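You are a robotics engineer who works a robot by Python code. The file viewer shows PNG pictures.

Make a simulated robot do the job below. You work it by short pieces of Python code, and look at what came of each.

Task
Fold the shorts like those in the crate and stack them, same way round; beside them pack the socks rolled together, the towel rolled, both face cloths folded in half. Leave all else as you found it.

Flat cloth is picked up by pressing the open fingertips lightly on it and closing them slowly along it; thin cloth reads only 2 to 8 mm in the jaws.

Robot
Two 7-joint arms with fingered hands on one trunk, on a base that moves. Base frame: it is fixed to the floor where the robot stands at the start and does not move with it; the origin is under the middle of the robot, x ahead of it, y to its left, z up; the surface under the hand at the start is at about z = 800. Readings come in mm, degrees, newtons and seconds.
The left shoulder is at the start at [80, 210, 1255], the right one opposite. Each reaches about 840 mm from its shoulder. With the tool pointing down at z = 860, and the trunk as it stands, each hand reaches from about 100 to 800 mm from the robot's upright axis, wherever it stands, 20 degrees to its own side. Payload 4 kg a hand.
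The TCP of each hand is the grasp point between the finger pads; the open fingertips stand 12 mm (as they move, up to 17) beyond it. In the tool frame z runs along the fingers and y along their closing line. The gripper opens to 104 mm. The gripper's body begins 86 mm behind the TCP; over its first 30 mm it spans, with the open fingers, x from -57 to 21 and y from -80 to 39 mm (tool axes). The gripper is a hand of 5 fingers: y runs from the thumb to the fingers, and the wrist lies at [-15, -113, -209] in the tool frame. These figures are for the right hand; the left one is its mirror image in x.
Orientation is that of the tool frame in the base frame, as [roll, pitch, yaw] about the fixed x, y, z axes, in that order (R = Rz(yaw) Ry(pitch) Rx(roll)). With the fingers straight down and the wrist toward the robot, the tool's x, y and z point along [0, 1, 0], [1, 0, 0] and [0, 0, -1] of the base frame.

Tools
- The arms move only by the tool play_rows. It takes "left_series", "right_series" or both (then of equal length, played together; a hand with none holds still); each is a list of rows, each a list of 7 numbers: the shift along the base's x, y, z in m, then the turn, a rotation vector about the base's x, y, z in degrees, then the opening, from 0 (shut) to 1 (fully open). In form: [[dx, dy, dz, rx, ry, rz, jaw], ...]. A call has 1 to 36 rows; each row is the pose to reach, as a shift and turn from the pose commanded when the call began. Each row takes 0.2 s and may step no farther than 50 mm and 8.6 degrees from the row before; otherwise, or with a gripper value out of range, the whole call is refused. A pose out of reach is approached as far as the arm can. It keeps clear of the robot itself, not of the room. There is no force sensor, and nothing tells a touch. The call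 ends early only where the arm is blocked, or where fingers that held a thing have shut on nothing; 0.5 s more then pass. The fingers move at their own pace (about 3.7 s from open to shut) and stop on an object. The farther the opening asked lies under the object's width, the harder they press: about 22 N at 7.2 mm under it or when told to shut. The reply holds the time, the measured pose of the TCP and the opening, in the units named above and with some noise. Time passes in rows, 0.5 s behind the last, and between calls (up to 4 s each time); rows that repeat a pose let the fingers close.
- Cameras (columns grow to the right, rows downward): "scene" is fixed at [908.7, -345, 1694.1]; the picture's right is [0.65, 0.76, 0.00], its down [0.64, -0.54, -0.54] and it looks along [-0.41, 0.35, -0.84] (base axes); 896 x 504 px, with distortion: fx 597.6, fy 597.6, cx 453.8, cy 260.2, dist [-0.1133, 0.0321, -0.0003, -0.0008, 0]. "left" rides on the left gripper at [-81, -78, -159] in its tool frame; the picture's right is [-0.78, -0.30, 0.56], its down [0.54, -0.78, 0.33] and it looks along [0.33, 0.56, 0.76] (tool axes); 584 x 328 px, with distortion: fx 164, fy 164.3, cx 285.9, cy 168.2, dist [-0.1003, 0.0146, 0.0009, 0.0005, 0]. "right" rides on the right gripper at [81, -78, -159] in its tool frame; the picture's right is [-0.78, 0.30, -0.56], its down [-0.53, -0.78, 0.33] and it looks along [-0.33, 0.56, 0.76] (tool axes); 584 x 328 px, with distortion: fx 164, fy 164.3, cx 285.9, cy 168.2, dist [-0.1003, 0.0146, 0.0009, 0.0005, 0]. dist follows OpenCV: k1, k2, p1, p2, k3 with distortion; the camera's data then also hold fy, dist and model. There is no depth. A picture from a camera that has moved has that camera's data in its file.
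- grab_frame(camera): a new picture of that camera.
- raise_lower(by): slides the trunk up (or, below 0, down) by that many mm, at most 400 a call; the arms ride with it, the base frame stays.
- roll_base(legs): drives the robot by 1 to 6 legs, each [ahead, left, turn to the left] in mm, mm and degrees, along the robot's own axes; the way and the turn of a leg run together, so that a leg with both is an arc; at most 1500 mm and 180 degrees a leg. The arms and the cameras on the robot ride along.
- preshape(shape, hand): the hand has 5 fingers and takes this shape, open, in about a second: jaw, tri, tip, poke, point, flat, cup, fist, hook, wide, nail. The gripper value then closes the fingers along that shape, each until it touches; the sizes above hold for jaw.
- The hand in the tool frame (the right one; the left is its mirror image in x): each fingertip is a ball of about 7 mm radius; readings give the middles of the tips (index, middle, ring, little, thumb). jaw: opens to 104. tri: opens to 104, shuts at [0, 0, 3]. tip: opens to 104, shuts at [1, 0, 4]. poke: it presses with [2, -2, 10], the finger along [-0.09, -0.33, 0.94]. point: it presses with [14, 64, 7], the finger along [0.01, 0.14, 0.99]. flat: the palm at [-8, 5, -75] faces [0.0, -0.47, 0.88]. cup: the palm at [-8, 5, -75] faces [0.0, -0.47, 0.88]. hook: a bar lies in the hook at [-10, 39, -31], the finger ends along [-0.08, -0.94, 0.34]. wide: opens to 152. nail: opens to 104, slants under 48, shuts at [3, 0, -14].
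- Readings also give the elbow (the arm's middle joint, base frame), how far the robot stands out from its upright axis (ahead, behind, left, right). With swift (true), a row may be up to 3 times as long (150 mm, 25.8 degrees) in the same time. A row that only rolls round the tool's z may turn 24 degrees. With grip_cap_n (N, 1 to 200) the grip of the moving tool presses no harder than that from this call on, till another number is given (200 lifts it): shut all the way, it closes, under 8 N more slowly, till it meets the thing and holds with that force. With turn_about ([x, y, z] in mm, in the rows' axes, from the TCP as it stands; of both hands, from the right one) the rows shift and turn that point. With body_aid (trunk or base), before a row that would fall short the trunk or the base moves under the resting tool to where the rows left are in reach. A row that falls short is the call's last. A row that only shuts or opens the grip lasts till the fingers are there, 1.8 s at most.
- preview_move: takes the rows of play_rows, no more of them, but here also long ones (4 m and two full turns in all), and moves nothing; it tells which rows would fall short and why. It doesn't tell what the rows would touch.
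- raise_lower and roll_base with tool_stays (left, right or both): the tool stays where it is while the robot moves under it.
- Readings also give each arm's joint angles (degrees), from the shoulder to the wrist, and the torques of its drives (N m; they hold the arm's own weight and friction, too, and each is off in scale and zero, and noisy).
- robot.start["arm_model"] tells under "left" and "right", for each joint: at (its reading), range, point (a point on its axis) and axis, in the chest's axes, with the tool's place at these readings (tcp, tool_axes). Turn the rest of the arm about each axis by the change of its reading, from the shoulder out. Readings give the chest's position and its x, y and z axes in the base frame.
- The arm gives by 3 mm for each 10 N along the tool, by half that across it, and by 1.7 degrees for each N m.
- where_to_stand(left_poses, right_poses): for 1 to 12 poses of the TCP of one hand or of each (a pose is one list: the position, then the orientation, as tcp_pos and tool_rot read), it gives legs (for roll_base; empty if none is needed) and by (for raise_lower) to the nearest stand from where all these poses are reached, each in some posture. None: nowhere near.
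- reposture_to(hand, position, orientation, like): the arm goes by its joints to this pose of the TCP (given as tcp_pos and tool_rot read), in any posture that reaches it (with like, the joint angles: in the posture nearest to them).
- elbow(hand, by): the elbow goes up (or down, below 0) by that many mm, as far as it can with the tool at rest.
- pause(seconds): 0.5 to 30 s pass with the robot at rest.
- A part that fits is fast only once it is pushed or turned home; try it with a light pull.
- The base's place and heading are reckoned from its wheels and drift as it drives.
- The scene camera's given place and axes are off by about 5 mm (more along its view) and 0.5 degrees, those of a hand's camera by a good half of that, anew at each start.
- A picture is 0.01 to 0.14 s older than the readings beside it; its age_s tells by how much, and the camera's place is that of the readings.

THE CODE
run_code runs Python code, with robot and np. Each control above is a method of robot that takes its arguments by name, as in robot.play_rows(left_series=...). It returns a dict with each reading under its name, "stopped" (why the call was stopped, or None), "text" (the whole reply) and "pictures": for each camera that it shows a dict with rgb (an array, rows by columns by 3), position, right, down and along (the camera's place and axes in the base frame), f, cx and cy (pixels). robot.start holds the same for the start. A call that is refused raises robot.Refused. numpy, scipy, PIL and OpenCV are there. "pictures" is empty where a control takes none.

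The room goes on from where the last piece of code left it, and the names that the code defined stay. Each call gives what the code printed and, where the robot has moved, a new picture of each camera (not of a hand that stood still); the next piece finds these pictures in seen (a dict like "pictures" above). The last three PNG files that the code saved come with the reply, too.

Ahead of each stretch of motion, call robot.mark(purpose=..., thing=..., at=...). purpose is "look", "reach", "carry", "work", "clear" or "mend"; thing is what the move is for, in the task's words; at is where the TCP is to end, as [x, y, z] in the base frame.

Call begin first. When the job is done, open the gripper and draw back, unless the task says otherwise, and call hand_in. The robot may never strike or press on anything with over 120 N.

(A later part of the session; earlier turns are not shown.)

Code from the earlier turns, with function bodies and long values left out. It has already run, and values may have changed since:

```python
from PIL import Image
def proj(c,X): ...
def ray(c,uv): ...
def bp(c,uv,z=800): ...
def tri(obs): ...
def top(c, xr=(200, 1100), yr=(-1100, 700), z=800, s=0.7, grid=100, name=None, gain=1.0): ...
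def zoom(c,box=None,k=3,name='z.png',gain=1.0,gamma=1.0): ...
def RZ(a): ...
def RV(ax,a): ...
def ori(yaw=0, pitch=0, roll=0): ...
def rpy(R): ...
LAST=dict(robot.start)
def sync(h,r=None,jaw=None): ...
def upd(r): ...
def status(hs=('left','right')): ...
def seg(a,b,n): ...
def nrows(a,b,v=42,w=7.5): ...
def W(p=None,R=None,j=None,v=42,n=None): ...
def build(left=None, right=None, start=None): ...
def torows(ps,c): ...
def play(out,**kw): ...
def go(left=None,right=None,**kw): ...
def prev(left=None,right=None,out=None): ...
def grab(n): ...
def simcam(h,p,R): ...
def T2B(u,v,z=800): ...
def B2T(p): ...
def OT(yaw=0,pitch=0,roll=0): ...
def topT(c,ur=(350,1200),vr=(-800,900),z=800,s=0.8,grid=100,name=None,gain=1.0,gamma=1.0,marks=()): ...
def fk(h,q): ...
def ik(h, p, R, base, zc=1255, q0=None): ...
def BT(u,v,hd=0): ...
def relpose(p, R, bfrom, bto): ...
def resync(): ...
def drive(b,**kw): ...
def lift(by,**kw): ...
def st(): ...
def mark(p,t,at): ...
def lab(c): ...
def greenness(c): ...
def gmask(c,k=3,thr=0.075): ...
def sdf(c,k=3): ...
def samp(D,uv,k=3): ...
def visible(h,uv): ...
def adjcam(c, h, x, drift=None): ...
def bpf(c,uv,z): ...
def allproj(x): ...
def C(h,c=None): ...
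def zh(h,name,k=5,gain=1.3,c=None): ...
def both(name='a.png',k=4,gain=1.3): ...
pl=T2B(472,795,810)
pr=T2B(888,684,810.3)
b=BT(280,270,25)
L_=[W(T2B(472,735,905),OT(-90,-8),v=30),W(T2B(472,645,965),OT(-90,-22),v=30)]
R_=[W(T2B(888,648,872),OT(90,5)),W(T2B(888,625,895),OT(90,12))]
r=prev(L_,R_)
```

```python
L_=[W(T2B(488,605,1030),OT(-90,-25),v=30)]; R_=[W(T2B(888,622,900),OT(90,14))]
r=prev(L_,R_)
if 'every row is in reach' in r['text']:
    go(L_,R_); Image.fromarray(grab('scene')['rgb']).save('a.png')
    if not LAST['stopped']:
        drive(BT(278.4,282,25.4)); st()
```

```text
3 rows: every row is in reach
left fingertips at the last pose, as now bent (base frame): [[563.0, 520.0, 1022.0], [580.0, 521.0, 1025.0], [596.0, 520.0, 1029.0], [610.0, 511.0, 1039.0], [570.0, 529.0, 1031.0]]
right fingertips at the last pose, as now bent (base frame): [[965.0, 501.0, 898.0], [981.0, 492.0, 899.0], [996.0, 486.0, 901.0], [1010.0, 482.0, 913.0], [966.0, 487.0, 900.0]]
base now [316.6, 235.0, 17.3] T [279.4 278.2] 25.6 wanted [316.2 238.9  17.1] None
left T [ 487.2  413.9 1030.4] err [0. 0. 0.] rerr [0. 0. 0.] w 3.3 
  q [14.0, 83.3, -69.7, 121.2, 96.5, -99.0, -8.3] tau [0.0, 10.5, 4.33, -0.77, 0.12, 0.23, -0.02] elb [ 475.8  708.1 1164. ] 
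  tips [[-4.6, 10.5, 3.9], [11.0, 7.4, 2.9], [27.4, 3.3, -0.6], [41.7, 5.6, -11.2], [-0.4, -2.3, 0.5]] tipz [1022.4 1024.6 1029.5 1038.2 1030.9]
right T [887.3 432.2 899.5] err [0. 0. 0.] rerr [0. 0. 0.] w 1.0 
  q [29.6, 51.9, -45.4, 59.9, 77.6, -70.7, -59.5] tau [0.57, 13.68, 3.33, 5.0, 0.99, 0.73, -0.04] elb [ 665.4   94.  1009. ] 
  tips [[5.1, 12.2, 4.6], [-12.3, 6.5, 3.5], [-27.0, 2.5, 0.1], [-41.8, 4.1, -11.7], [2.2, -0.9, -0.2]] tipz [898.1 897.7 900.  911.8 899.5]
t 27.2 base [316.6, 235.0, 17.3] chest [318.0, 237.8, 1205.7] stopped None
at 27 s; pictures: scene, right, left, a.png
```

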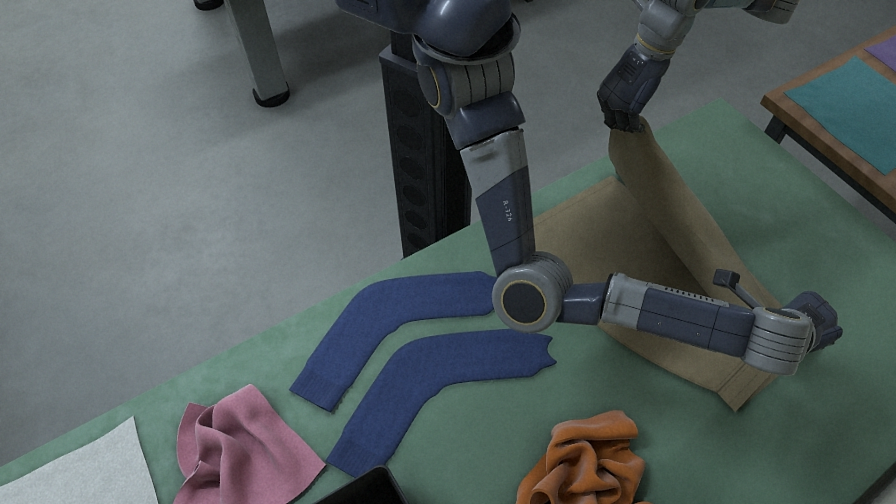

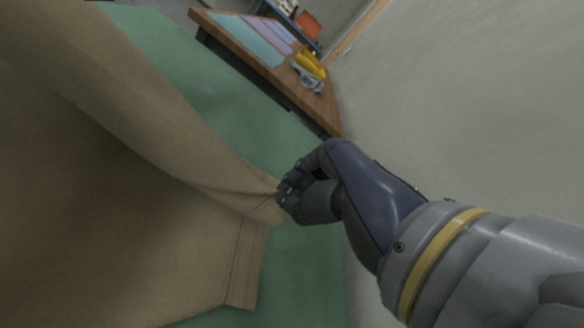

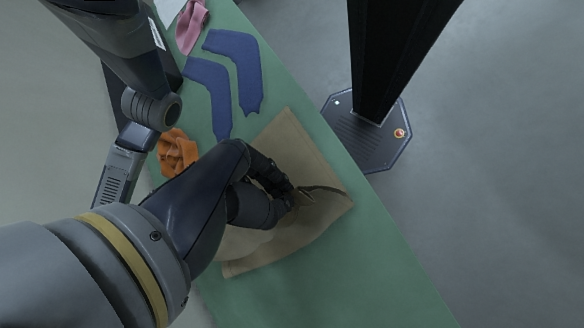

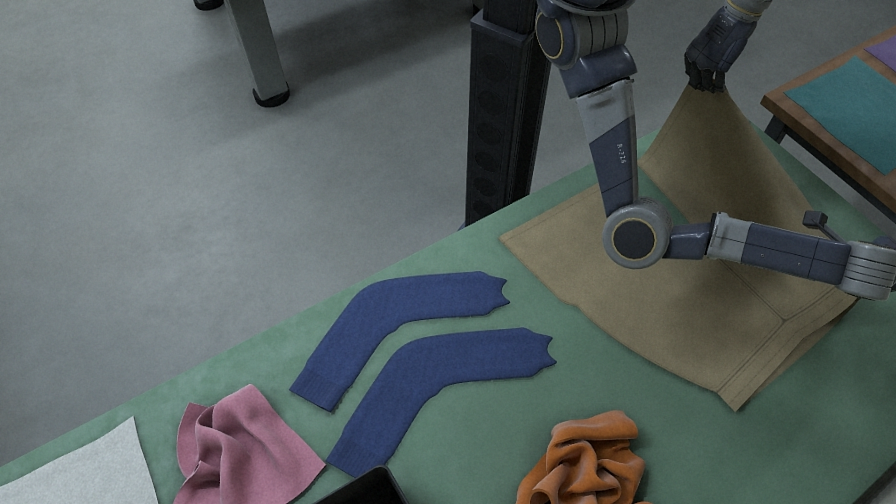

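```python
L_=[W(T2B(480,340,950),OT(-90,-33),v=32),W(T2B(475,298,880),OT(-90,-40),v=30),W(T2B(474,282,838),OT(-90,-45),v=22)]
R_=[W(T2B(888,415,875),OT(90,22)),W(T2B(889,404,853),OT(90,30)),W(T2B(890,398,836),OT(90,35))]
r=prev(L_,R_)
if 'every row is in reach' in r['text']:
    go(L_,R_); st(); both('b.png')
    topT(C('scene',grab('scene')),(380,1000),(100,700),z=807,s=1.6,gain=1.2,grid=50,name='a.png')
```

```text
10 rows: every row is in reach
left fingertips at the last pose, as now bent (base frame): [[504.0, 207.0, 828.0], [520.0, 206.0, 831.0], [536.0, 205.0, 836.0], [549.0, 192.0, 843.0], [509.0, 212.0, 840.0]]
right fingertips at the last pose, as now bent (base frame): [[934.0, 279.0, 839.0], [950.0, 271.0, 837.0], [965.0, 265.0, 838.0], [979.0, 256.0, 849.0], [935.0, 266.0, 836.0]]
left T [473.5 282.  838.2] err [-0.4  0.1  0.2] rerr [-0.1 -0.1 -0.2] w 3.3 
  q [-28.9, 70.4, -100.1, 90.9, 70.7, -88.7, 7.4] tau [-0.52, 12.93, 5.06, 3.35, 0.2, -0.07, 0.0] elb [ 543.5  506.8 1108. ] 
  tips [[-4.6, 10.5, 3.9], [9.7, 8.1, 2.8], [27.4, 3.3, -0.6], [41.7, 5.6, -11.2], [-0.4, -2.3, 0.5]] tipz [828.  830.5 836.3 842.3 839.5]
right T [889.4 398.4 836. ] err [-0.5  0.4  0. ] rerr [-0.1 -0.2 -0. ] w 1.0 
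  q [33.0, 40.1, -34.4, 47.1, 94.9, -71.3, -92.4] tau [0.88, 11.84, 2.01, 6.28, 1.24, 0.32, 0.0] elb [617.5  90.1 965. ] 
  tips [[5.1, 12.2, 4.6], [-12.3, 6.5, 3.5], [-27.0, 2.5, 0.1], [-41.8, 4.1, -11.7], [2.2, 0.2, 0.2]] tipz [839.2 836.9 837.4 848.1 835.9]
t 31.5 base [316.6, 235.1, 17.3] chest [317.8, 236.8, 1205.5] stopped None
at 31 s; pictures: scene, right, left, b.png, a.png
```

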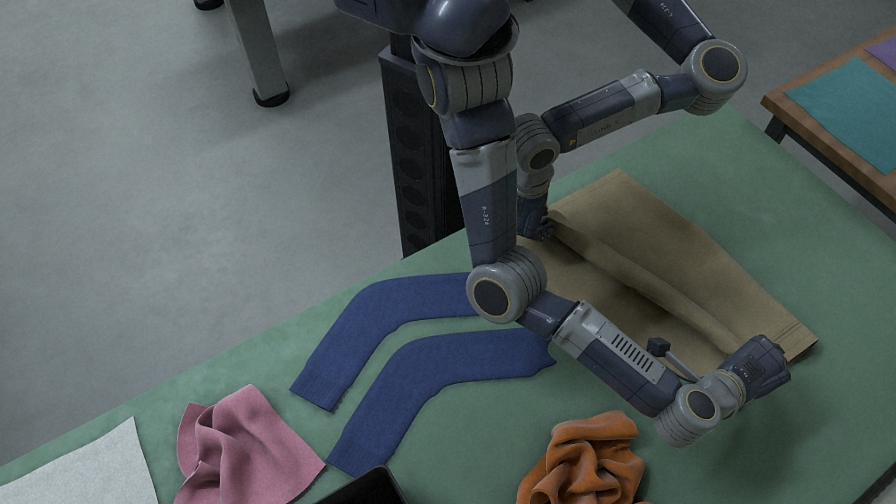

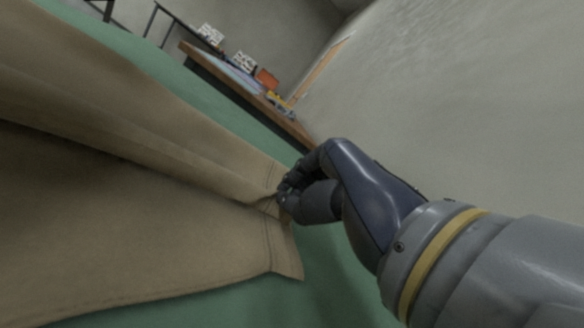

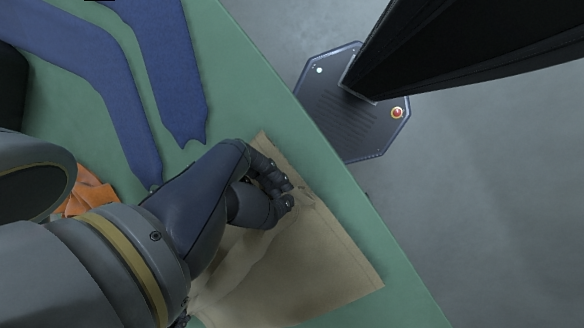

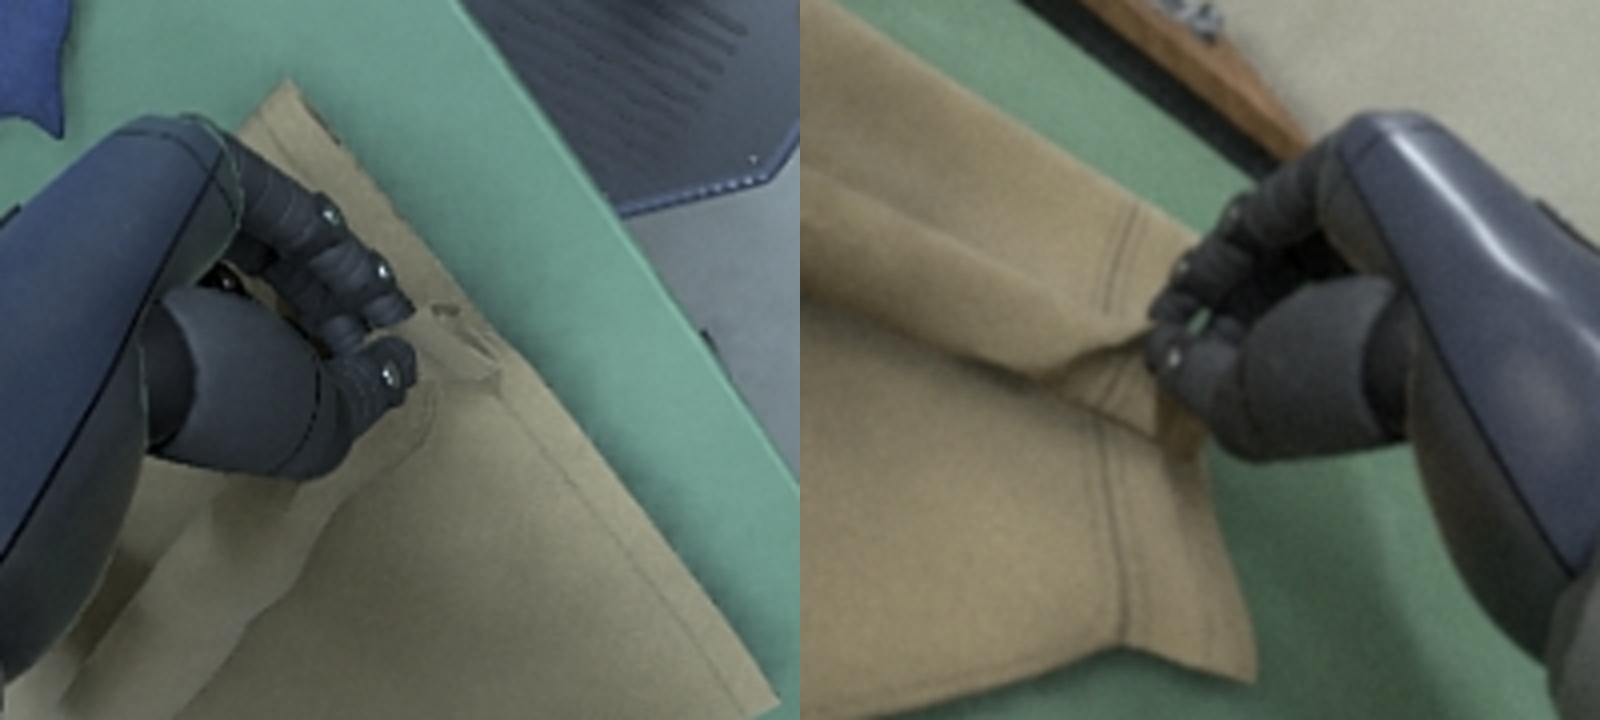

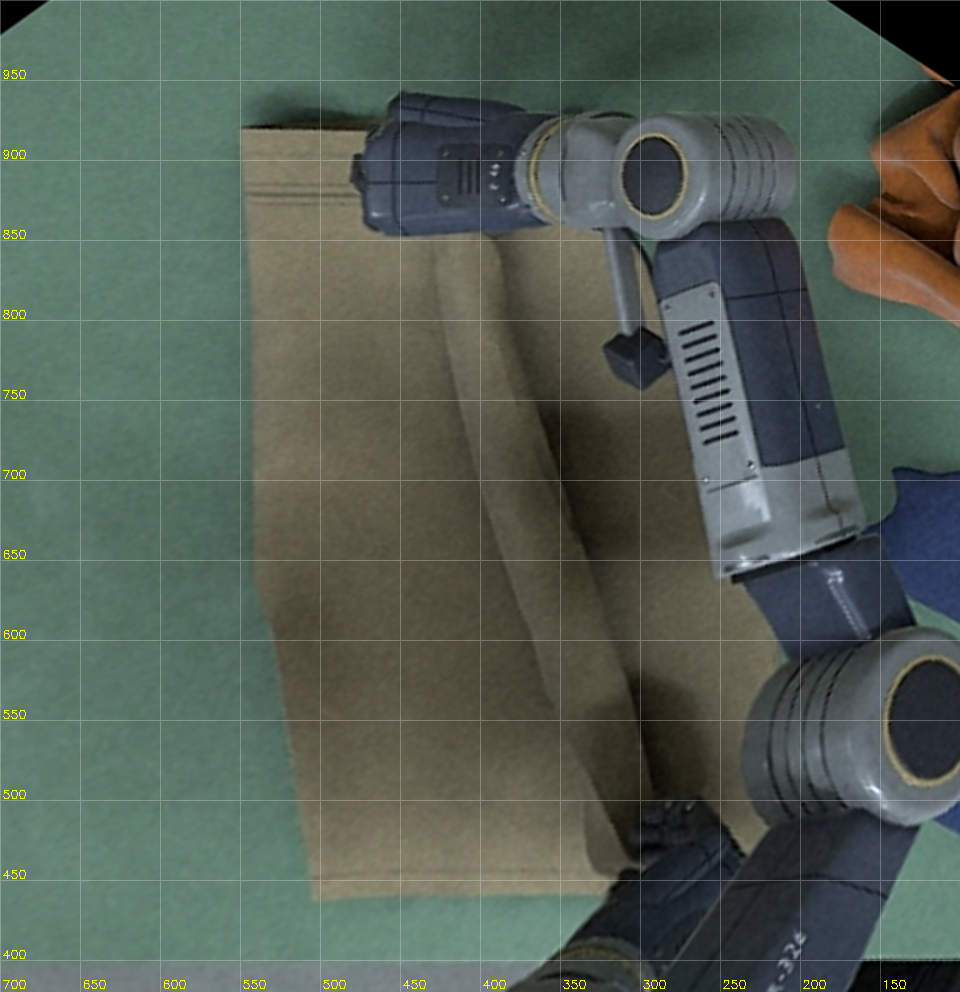

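```python
L_=[W(T2B(476,258,832),v=12),W(T2B(476,254,836),OT(-90,-25),0.55,n=10)]
R_=[W(T2B(892,370,832)),W(T2B(892,366,836),OT(90,20),0.55)]
r=prev(L_,R_)
if 'every row is in reach' in r['text']:
    go(L_,R_); st(); both('b.png')
    topT(C('scene',grab('scene')),(380,1000),(100,700),z=807,s=1.6,gain=1.2,grid=50,name='a.png')
```

```text
13 rows: every row is in reach
left fingertips at the last pose, as now bent (base frame): [[501.0, 176.0, 828.0], [516.0, 176.0, 830.0], [533.0, 176.0, 835.0], [547.0, 167.0, 845.0], [507.0, 185.0, 837.0]]
right fingertips at the last pose, as now bent (base frame): [[932.0, 248.0, 836.0], [948.0, 239.0, 836.0], [962.0, 233.0, 837.0], [976.0, 228.0, 849.0], [933.0, 234.0, 836.0]]
left T [475.6 253.8 836. ] err [-0.4 -0.1  0. ] rerr [ 0.   0.2 -0.1] w 56.1 
  q [-16.7, 66.4, -99.4, 100.1, 64.2, -73.6, 4.3] tau [-0.2, 12.19, 5.03, 3.81, -0.06, 0.22, 0.0] elb [ 528.8  566.3 1089. ] 
  tips [[-5.4, 34.9, 3.9], [10.6, 36.0, 4.4], [27.6, 36.3, 0.7], [42.9, 38.0, -12.5], [0.2, -37.6, 3.6]] tipz [817.7 816.8 819.9 831.1 848.6]
right T [891.8 366.1 836.1] err [-0.2  0.1  0.1] rerr [-0.2 -0.1 -0. ] w 56.1 
  q [37.6, 43.4, -42.2, 55.1, 82.4, -72.3, -78.1] tau [0.84, 11.72, 2.55, 5.71, 1.18, 0.28, -0.02] elb [627.3  71.3 978. ] 
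  tips [[5.8, 36.2, 4.0], [-11.0, 34.1, 4.0], [-28.3, 36.1, -0.4], [-43.5, 38.9, -11.4], [0.2, -36.8, 3.2]] tipz [844.6 843.9 848.8 860.1 820.6]
t 34.8 base [316.6, 235.1, 17.3] chest [317.8, 236.9, 1206.1] stopped None
at 35 s; pictures: scene, right, left, b.png, a.png
```

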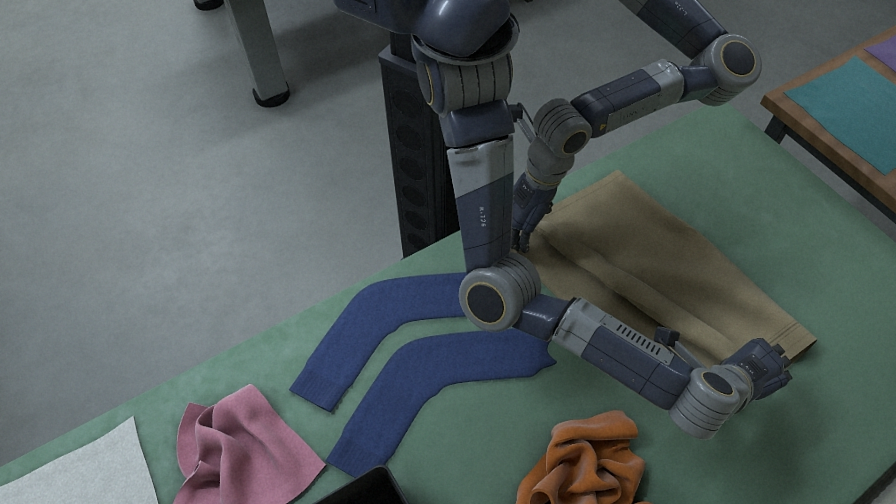

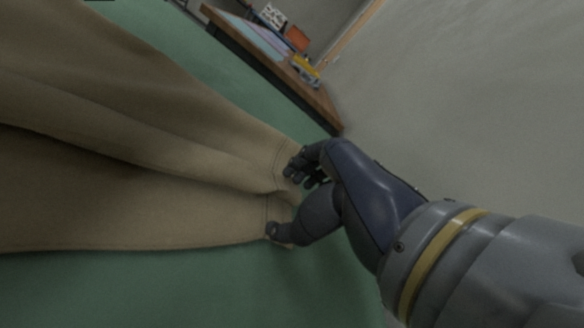

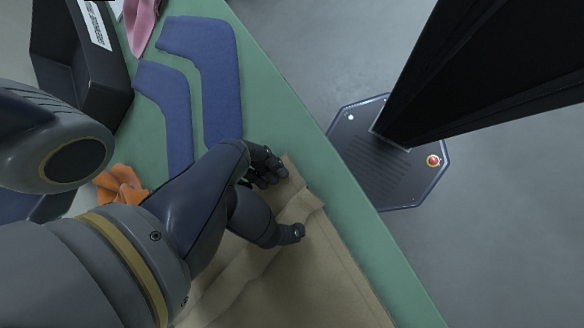

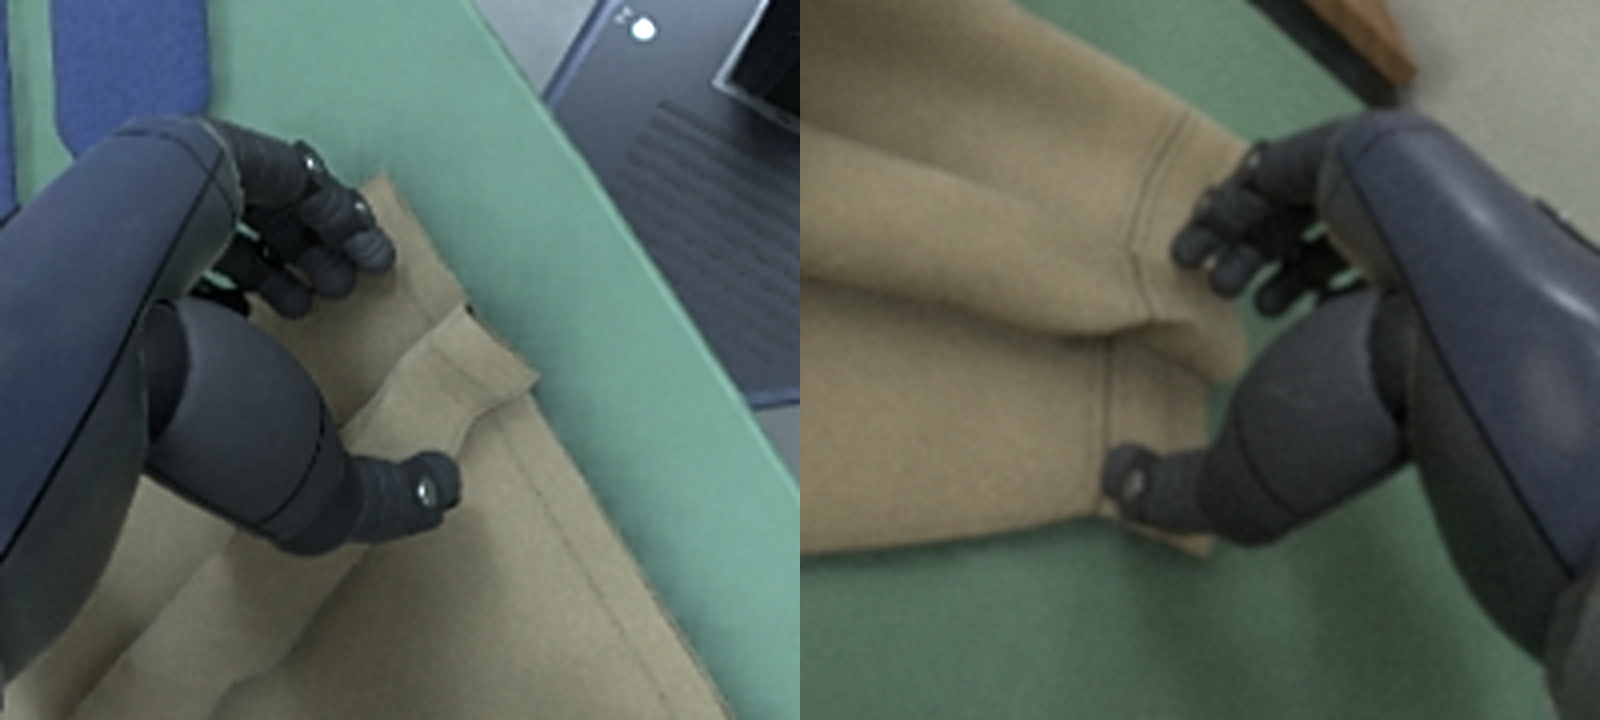

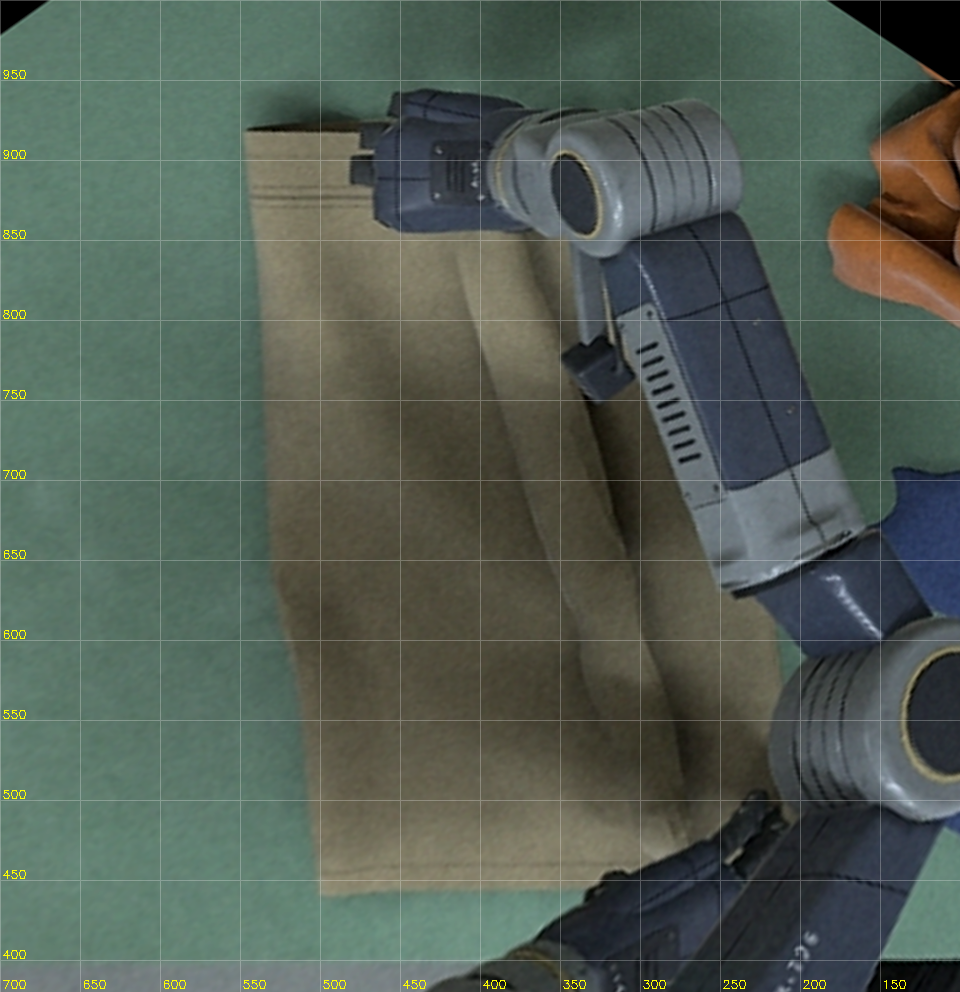

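```python
a=topT(C('left'),(400,700),(150,450),z=815,s=2.6,gain=1.1,grid=50);b_=topT(C('right'),(680,980),(250,550),z=818,s=2.6,gain=1.4,grid=50)
Image.fromarray(np.hstack([a,b_])).save('a.png')
```

```text
at 35 s; pictures: a.png
```

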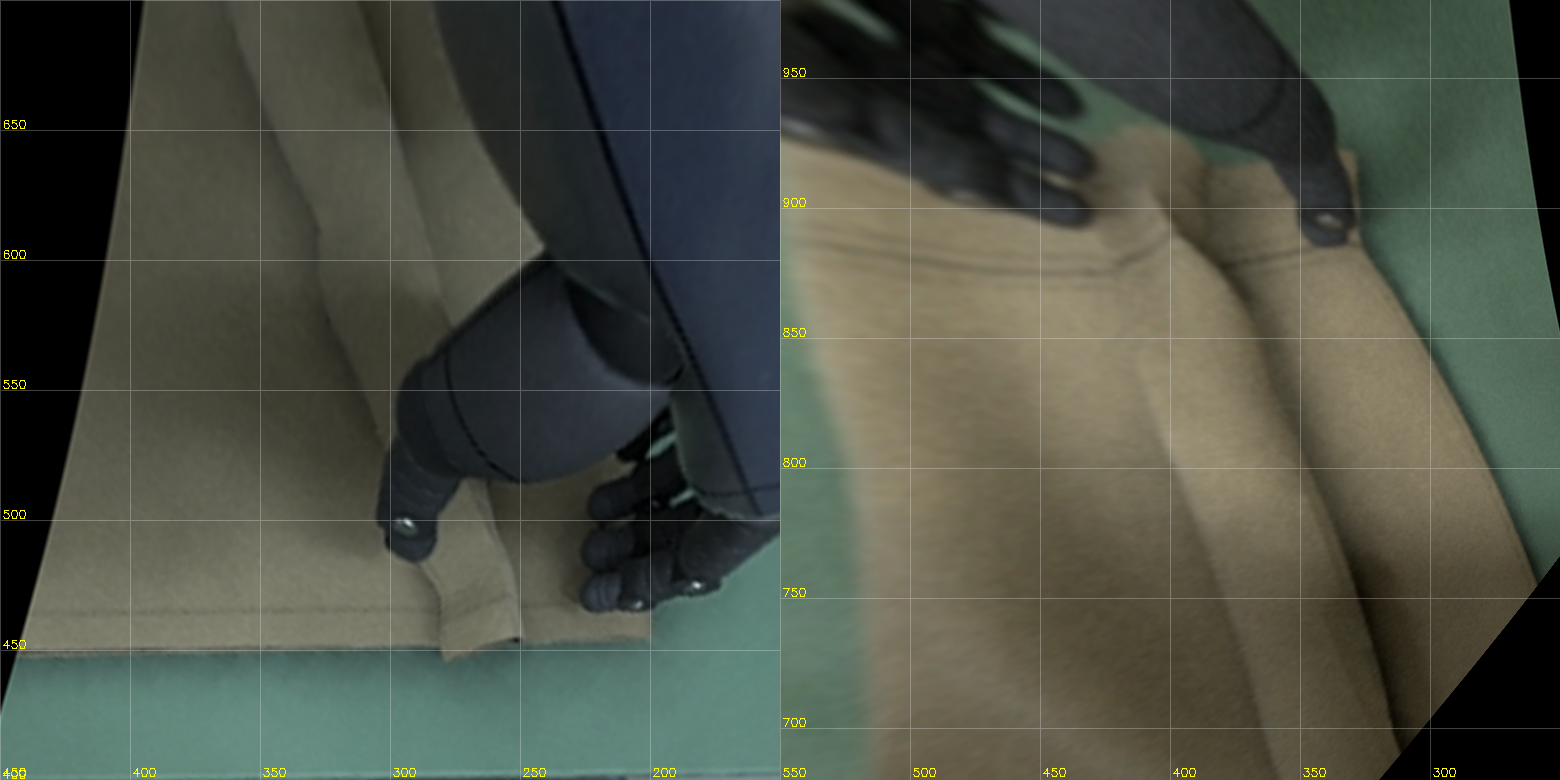

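```python
L_=[W(T2B(478,258,840),OT(-90,-5),v=20),W(T2B(478,254,825),OT(-90,5),v=10),W(T2B(478,185,825),v=14),W(T2B(478,175,865),OT(-90,0),v=25)]
R_=[W(T2B(886,392,845),OT(90,3)),W(T2B(886,390,826),OT(90,-5)),W(T2B(886,305,826)),W(T2B(886,295,868),OT(90,0))]
r=prev(L_,R_)
if 'every row is in reach' in r['text']:
    mark('work','shorts',T2B(886,295,868))
    go(L_,R_); st()
    a=topT(C('left',grab('left')),(400,700),(150,450),z=810,s=2.6,gain=1.1,grid=50);b_=topT(C('right',grab('right')),(680,980),(250,550),z=810,s=2.6,gain=1.4,grid=50)
    Image.fromarray(np.hstack([a,b_])).save('b.png')
    topT(C('scene',grab('scene')),(380,1000),(100,700),z=807,s=1.6,gain=1.2,grid=50,name='a.png')
```

```text
12 rows: every row is in reach
left fingertips at the last pose, as now bent (base frame): [[487.0, 71.0, 861.0], [503.0, 67.0, 861.0], [519.0, 65.0, 865.0], [535.0, 61.0, 877.0], [504.0, 141.0, 862.0]]
right fingertips at the last pose, as now bent (base frame): [[918.0, 201.0, 864.0], [935.0, 198.0, 864.0], [952.0, 196.0, 868.0], [967.0, 196.0, 880.0], [913.0, 128.0, 865.0]]
left T [478.4 176.1 865.4] err [0.5 1.  0.4] rerr [-0.2 -0.2 -0.1] w 56.1 
  q [-10.5, 57.0, -94.0, 103.2, 58.0, -56.7, -2.3] tau [-0.15, 10.04, 4.7, 4.86, 0.0, 0.79, -0.03] elb [ 497.2  588.9 1044. ] 
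  tips [[-5.4, 34.9, 3.9], [10.6, 36.0, 4.4], [27.6, 36.3, 0.7], [42.9, 38.0, -12.5], [0.2, -37.6, 3.6]] tipz [861.6 861.2 864.9 878.2 861.7]
right T [885.2 295.8 868.3] err [-0.7  0.9  0.3] rerr [-0.1  0.1  0. ] w 56.4 
  q [44.2, 49.9, -49.6, 66.9, 69.1, -84.0, -61.3] tau [0.83, 11.56, 3.25, 4.99, 0.84, 0.46, 0.0] elb [ 643.9   40.4 1003. ] 
  tips [[5.8, 36.2, 4.0], [-10.4, 36.7, 4.3], [-28.3, 36.1, -0.4], [-43.5, 38.9, -11.4], [-0.6, -36.3, 2.7]] tipz [864.2 863.9 868.6 879.6 865.7]
t 37.8 base [316.6, 235.1, 17.3] chest [317.8, 237.2, 1205.8] stopped None
at 38 s; pictures: scene, right, left, b.png, a.png
```

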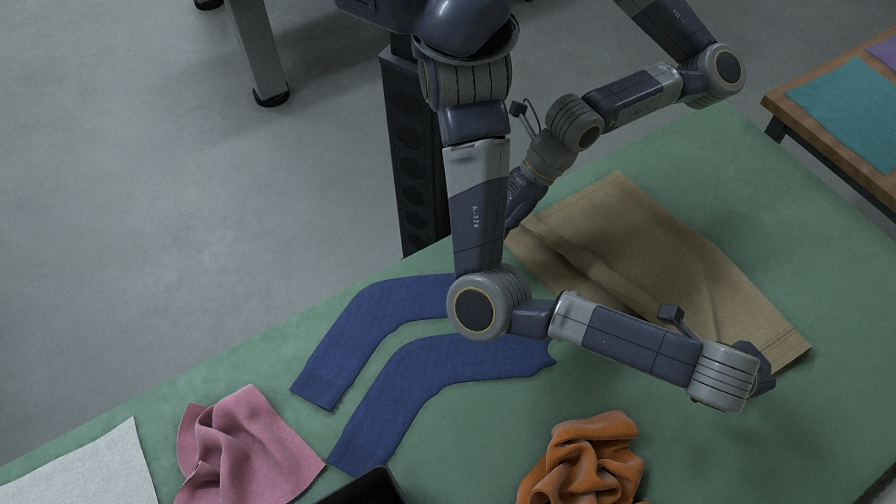

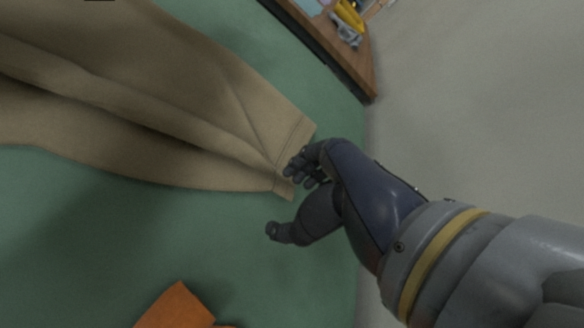

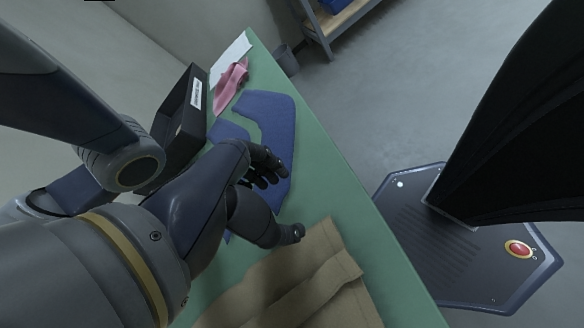

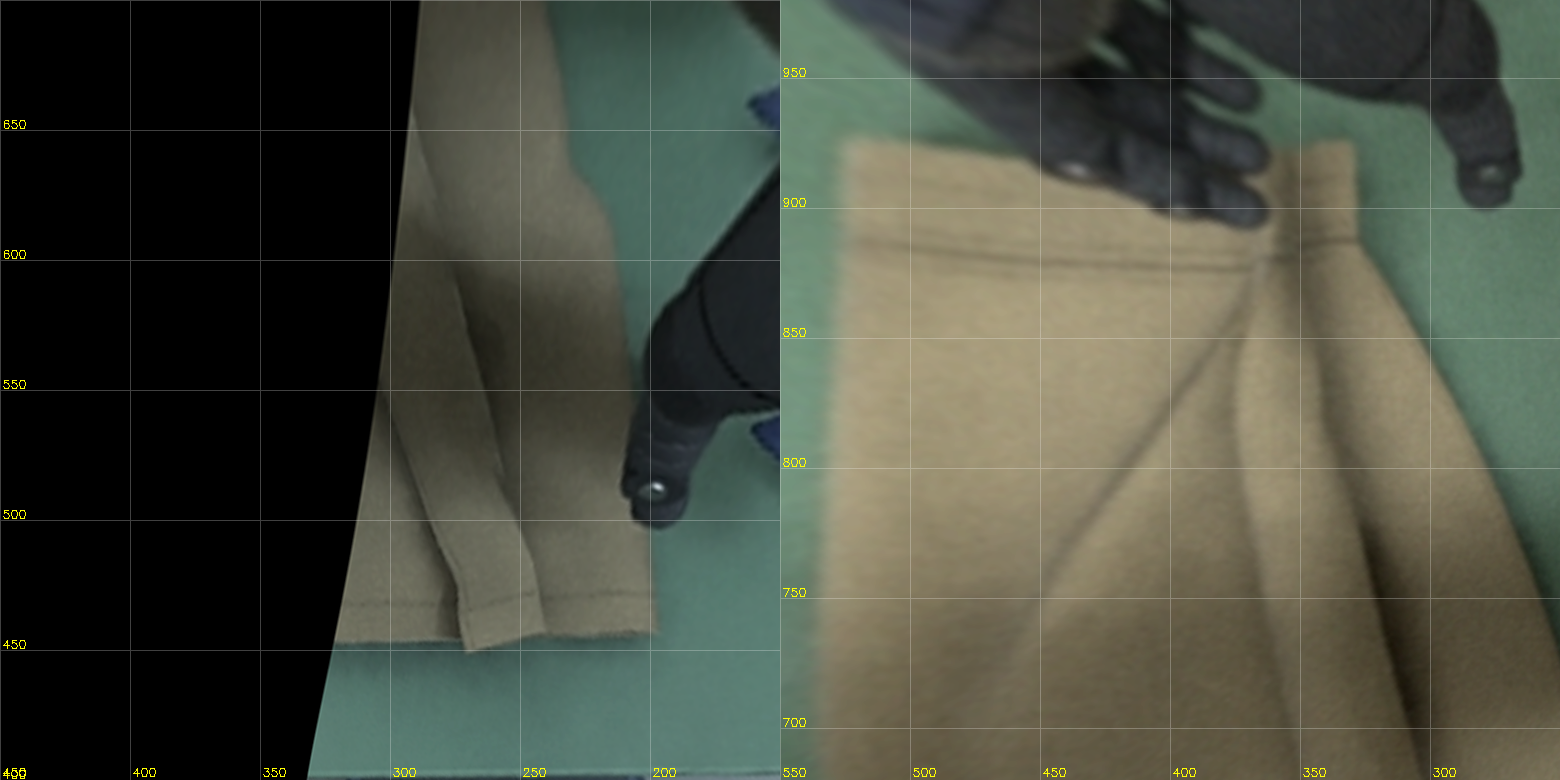

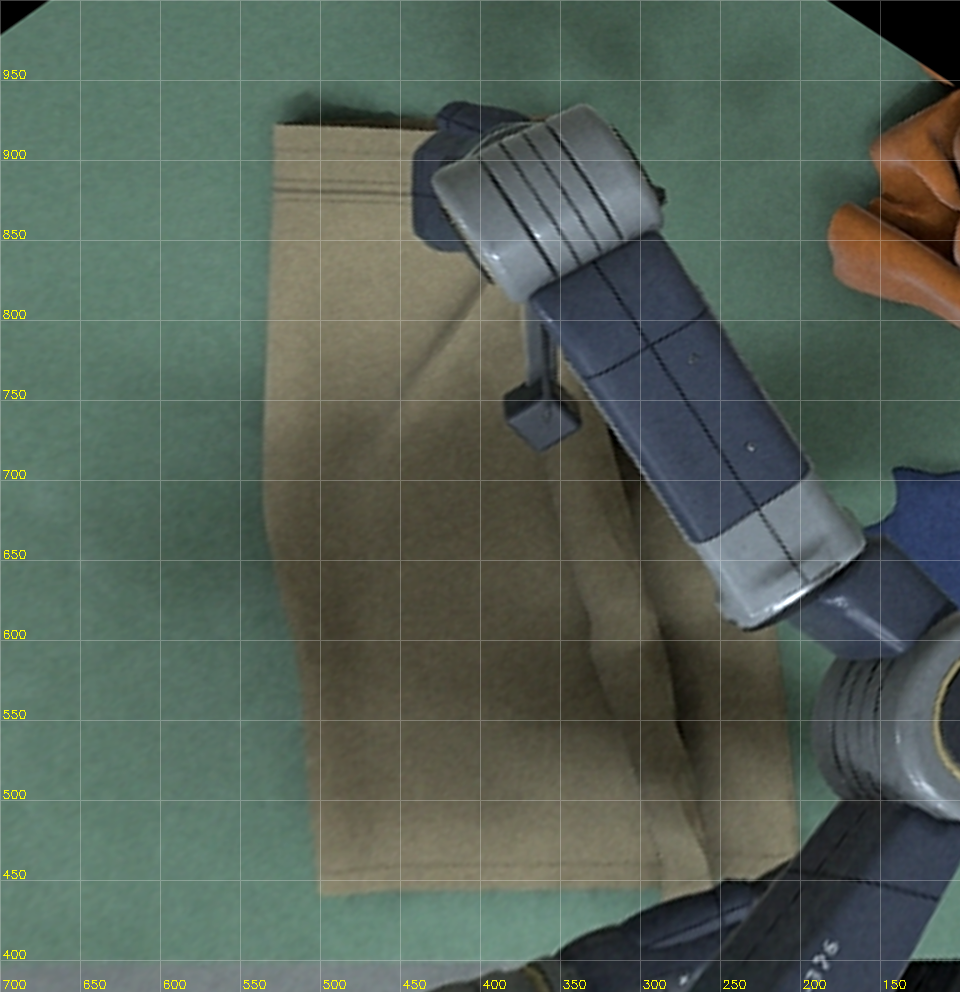

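```python
L_=[W(T2B(510,315,850),OT(-90,-8),v=40),W(T2B(510,320,822),v=12),W(T2B(528,248,822),v=12),W(T2B(530,240,865),OT(-90,-3),v=25)]
R_=[W(T2B(700,305,850),OT(90,-8),v=40),W(T2B(695,307,822)),W(T2B(718,222,822)),W(T2B(720,215,868),OT(90,-3))]
r=prev(L_,R_)
if 'every row is in reach' in r['text']:
    mark('mend','shorts',T2B(720,215,868))
    go(L_[:2],R_[:2]); st(); both('c.png'); go(L_[2:],R_[2:])
    a=topT(C('left',grab('left')),(400,700),(150,450),z=810,s=2.6,gain=1.1,grid=50);b_=topT(C('right',grab('right')),(500,950),(150,600),z=810,s=2.6/1.5,gain=1.4,grid=50)
    Image.fromarray(np.hstack([a[:779],b_[:779]])).save('b.png')
    topT(C('scene',grab('scene')),(380,1000),(100,700),z=807,s=1.6,gain=1.2,grid=50,name='a.png')
```

```text
17 rows: every row is in reach
left fingertips at the last pose, as now bent (base frame): [[548.0, 128.0, 859.0], [564.0, 124.0, 859.0], [580.0, 122.0, 863.0], [596.0, 117.0, 875.0], [565.0, 198.0, 864.0]]
right fingertips at the last pose, as now bent (base frame): [[742.0, 146.0, 862.0], [759.0, 143.0, 862.0], [776.0, 141.0, 866.0], [791.0, 141.0, 878.0], [738.0, 74.0, 867.0]]
left T [509.2 320.8 822.6] err [-0.7  0.9  0.6] rerr [-0.2  0.1 -0.1] w 56.4 
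  q [16.0, 60.7, -106.7, 107.1, 67.7, -57.0, -22.1] tau [0.26, 9.09, 3.74, 4.49, 0.05, 0.33, -0.04] elb [ 444.4  694.4 1064. ] 
  tips [[-5.4, 34.9, 3.9], [10.6, 36.0, 4.4], [27.6, 36.3, 0.7], [42.9, 38.0, -12.5], [0.2, -37.6, 3.6]] tipz [814.  813.3 816.9 829.8 824.1]
right T [694.1 307.5 823.4] err [-0.8  0.6  1.4] rerr [0.1 0.1 0.1] w 56.1 
  q [66.7, 19.6, -73.3, 106.6, 42.5, -91.9, -46.8] tau [0.43, 4.09, 1.36, 5.06, 0.59, 0.42, -0.02] elb [498.4  47.4 921. ] 
  tips [[5.8, 36.2, 4.0], [-10.9, 34.6, 4.3], [-28.3, 36.1, -0.4], [-43.5, 38.9, -11.4], [-0.6, -36.3, 2.7]] tipz [814.5 814.4 818.8 829.3 825.7]
t 39.9 base [316.6, 235.1, 17.3] chest [316.7, 237.5, 1205.6] stopped None
at 42 s; pictures: scene, right, left, c.png, b.png, a.png
```

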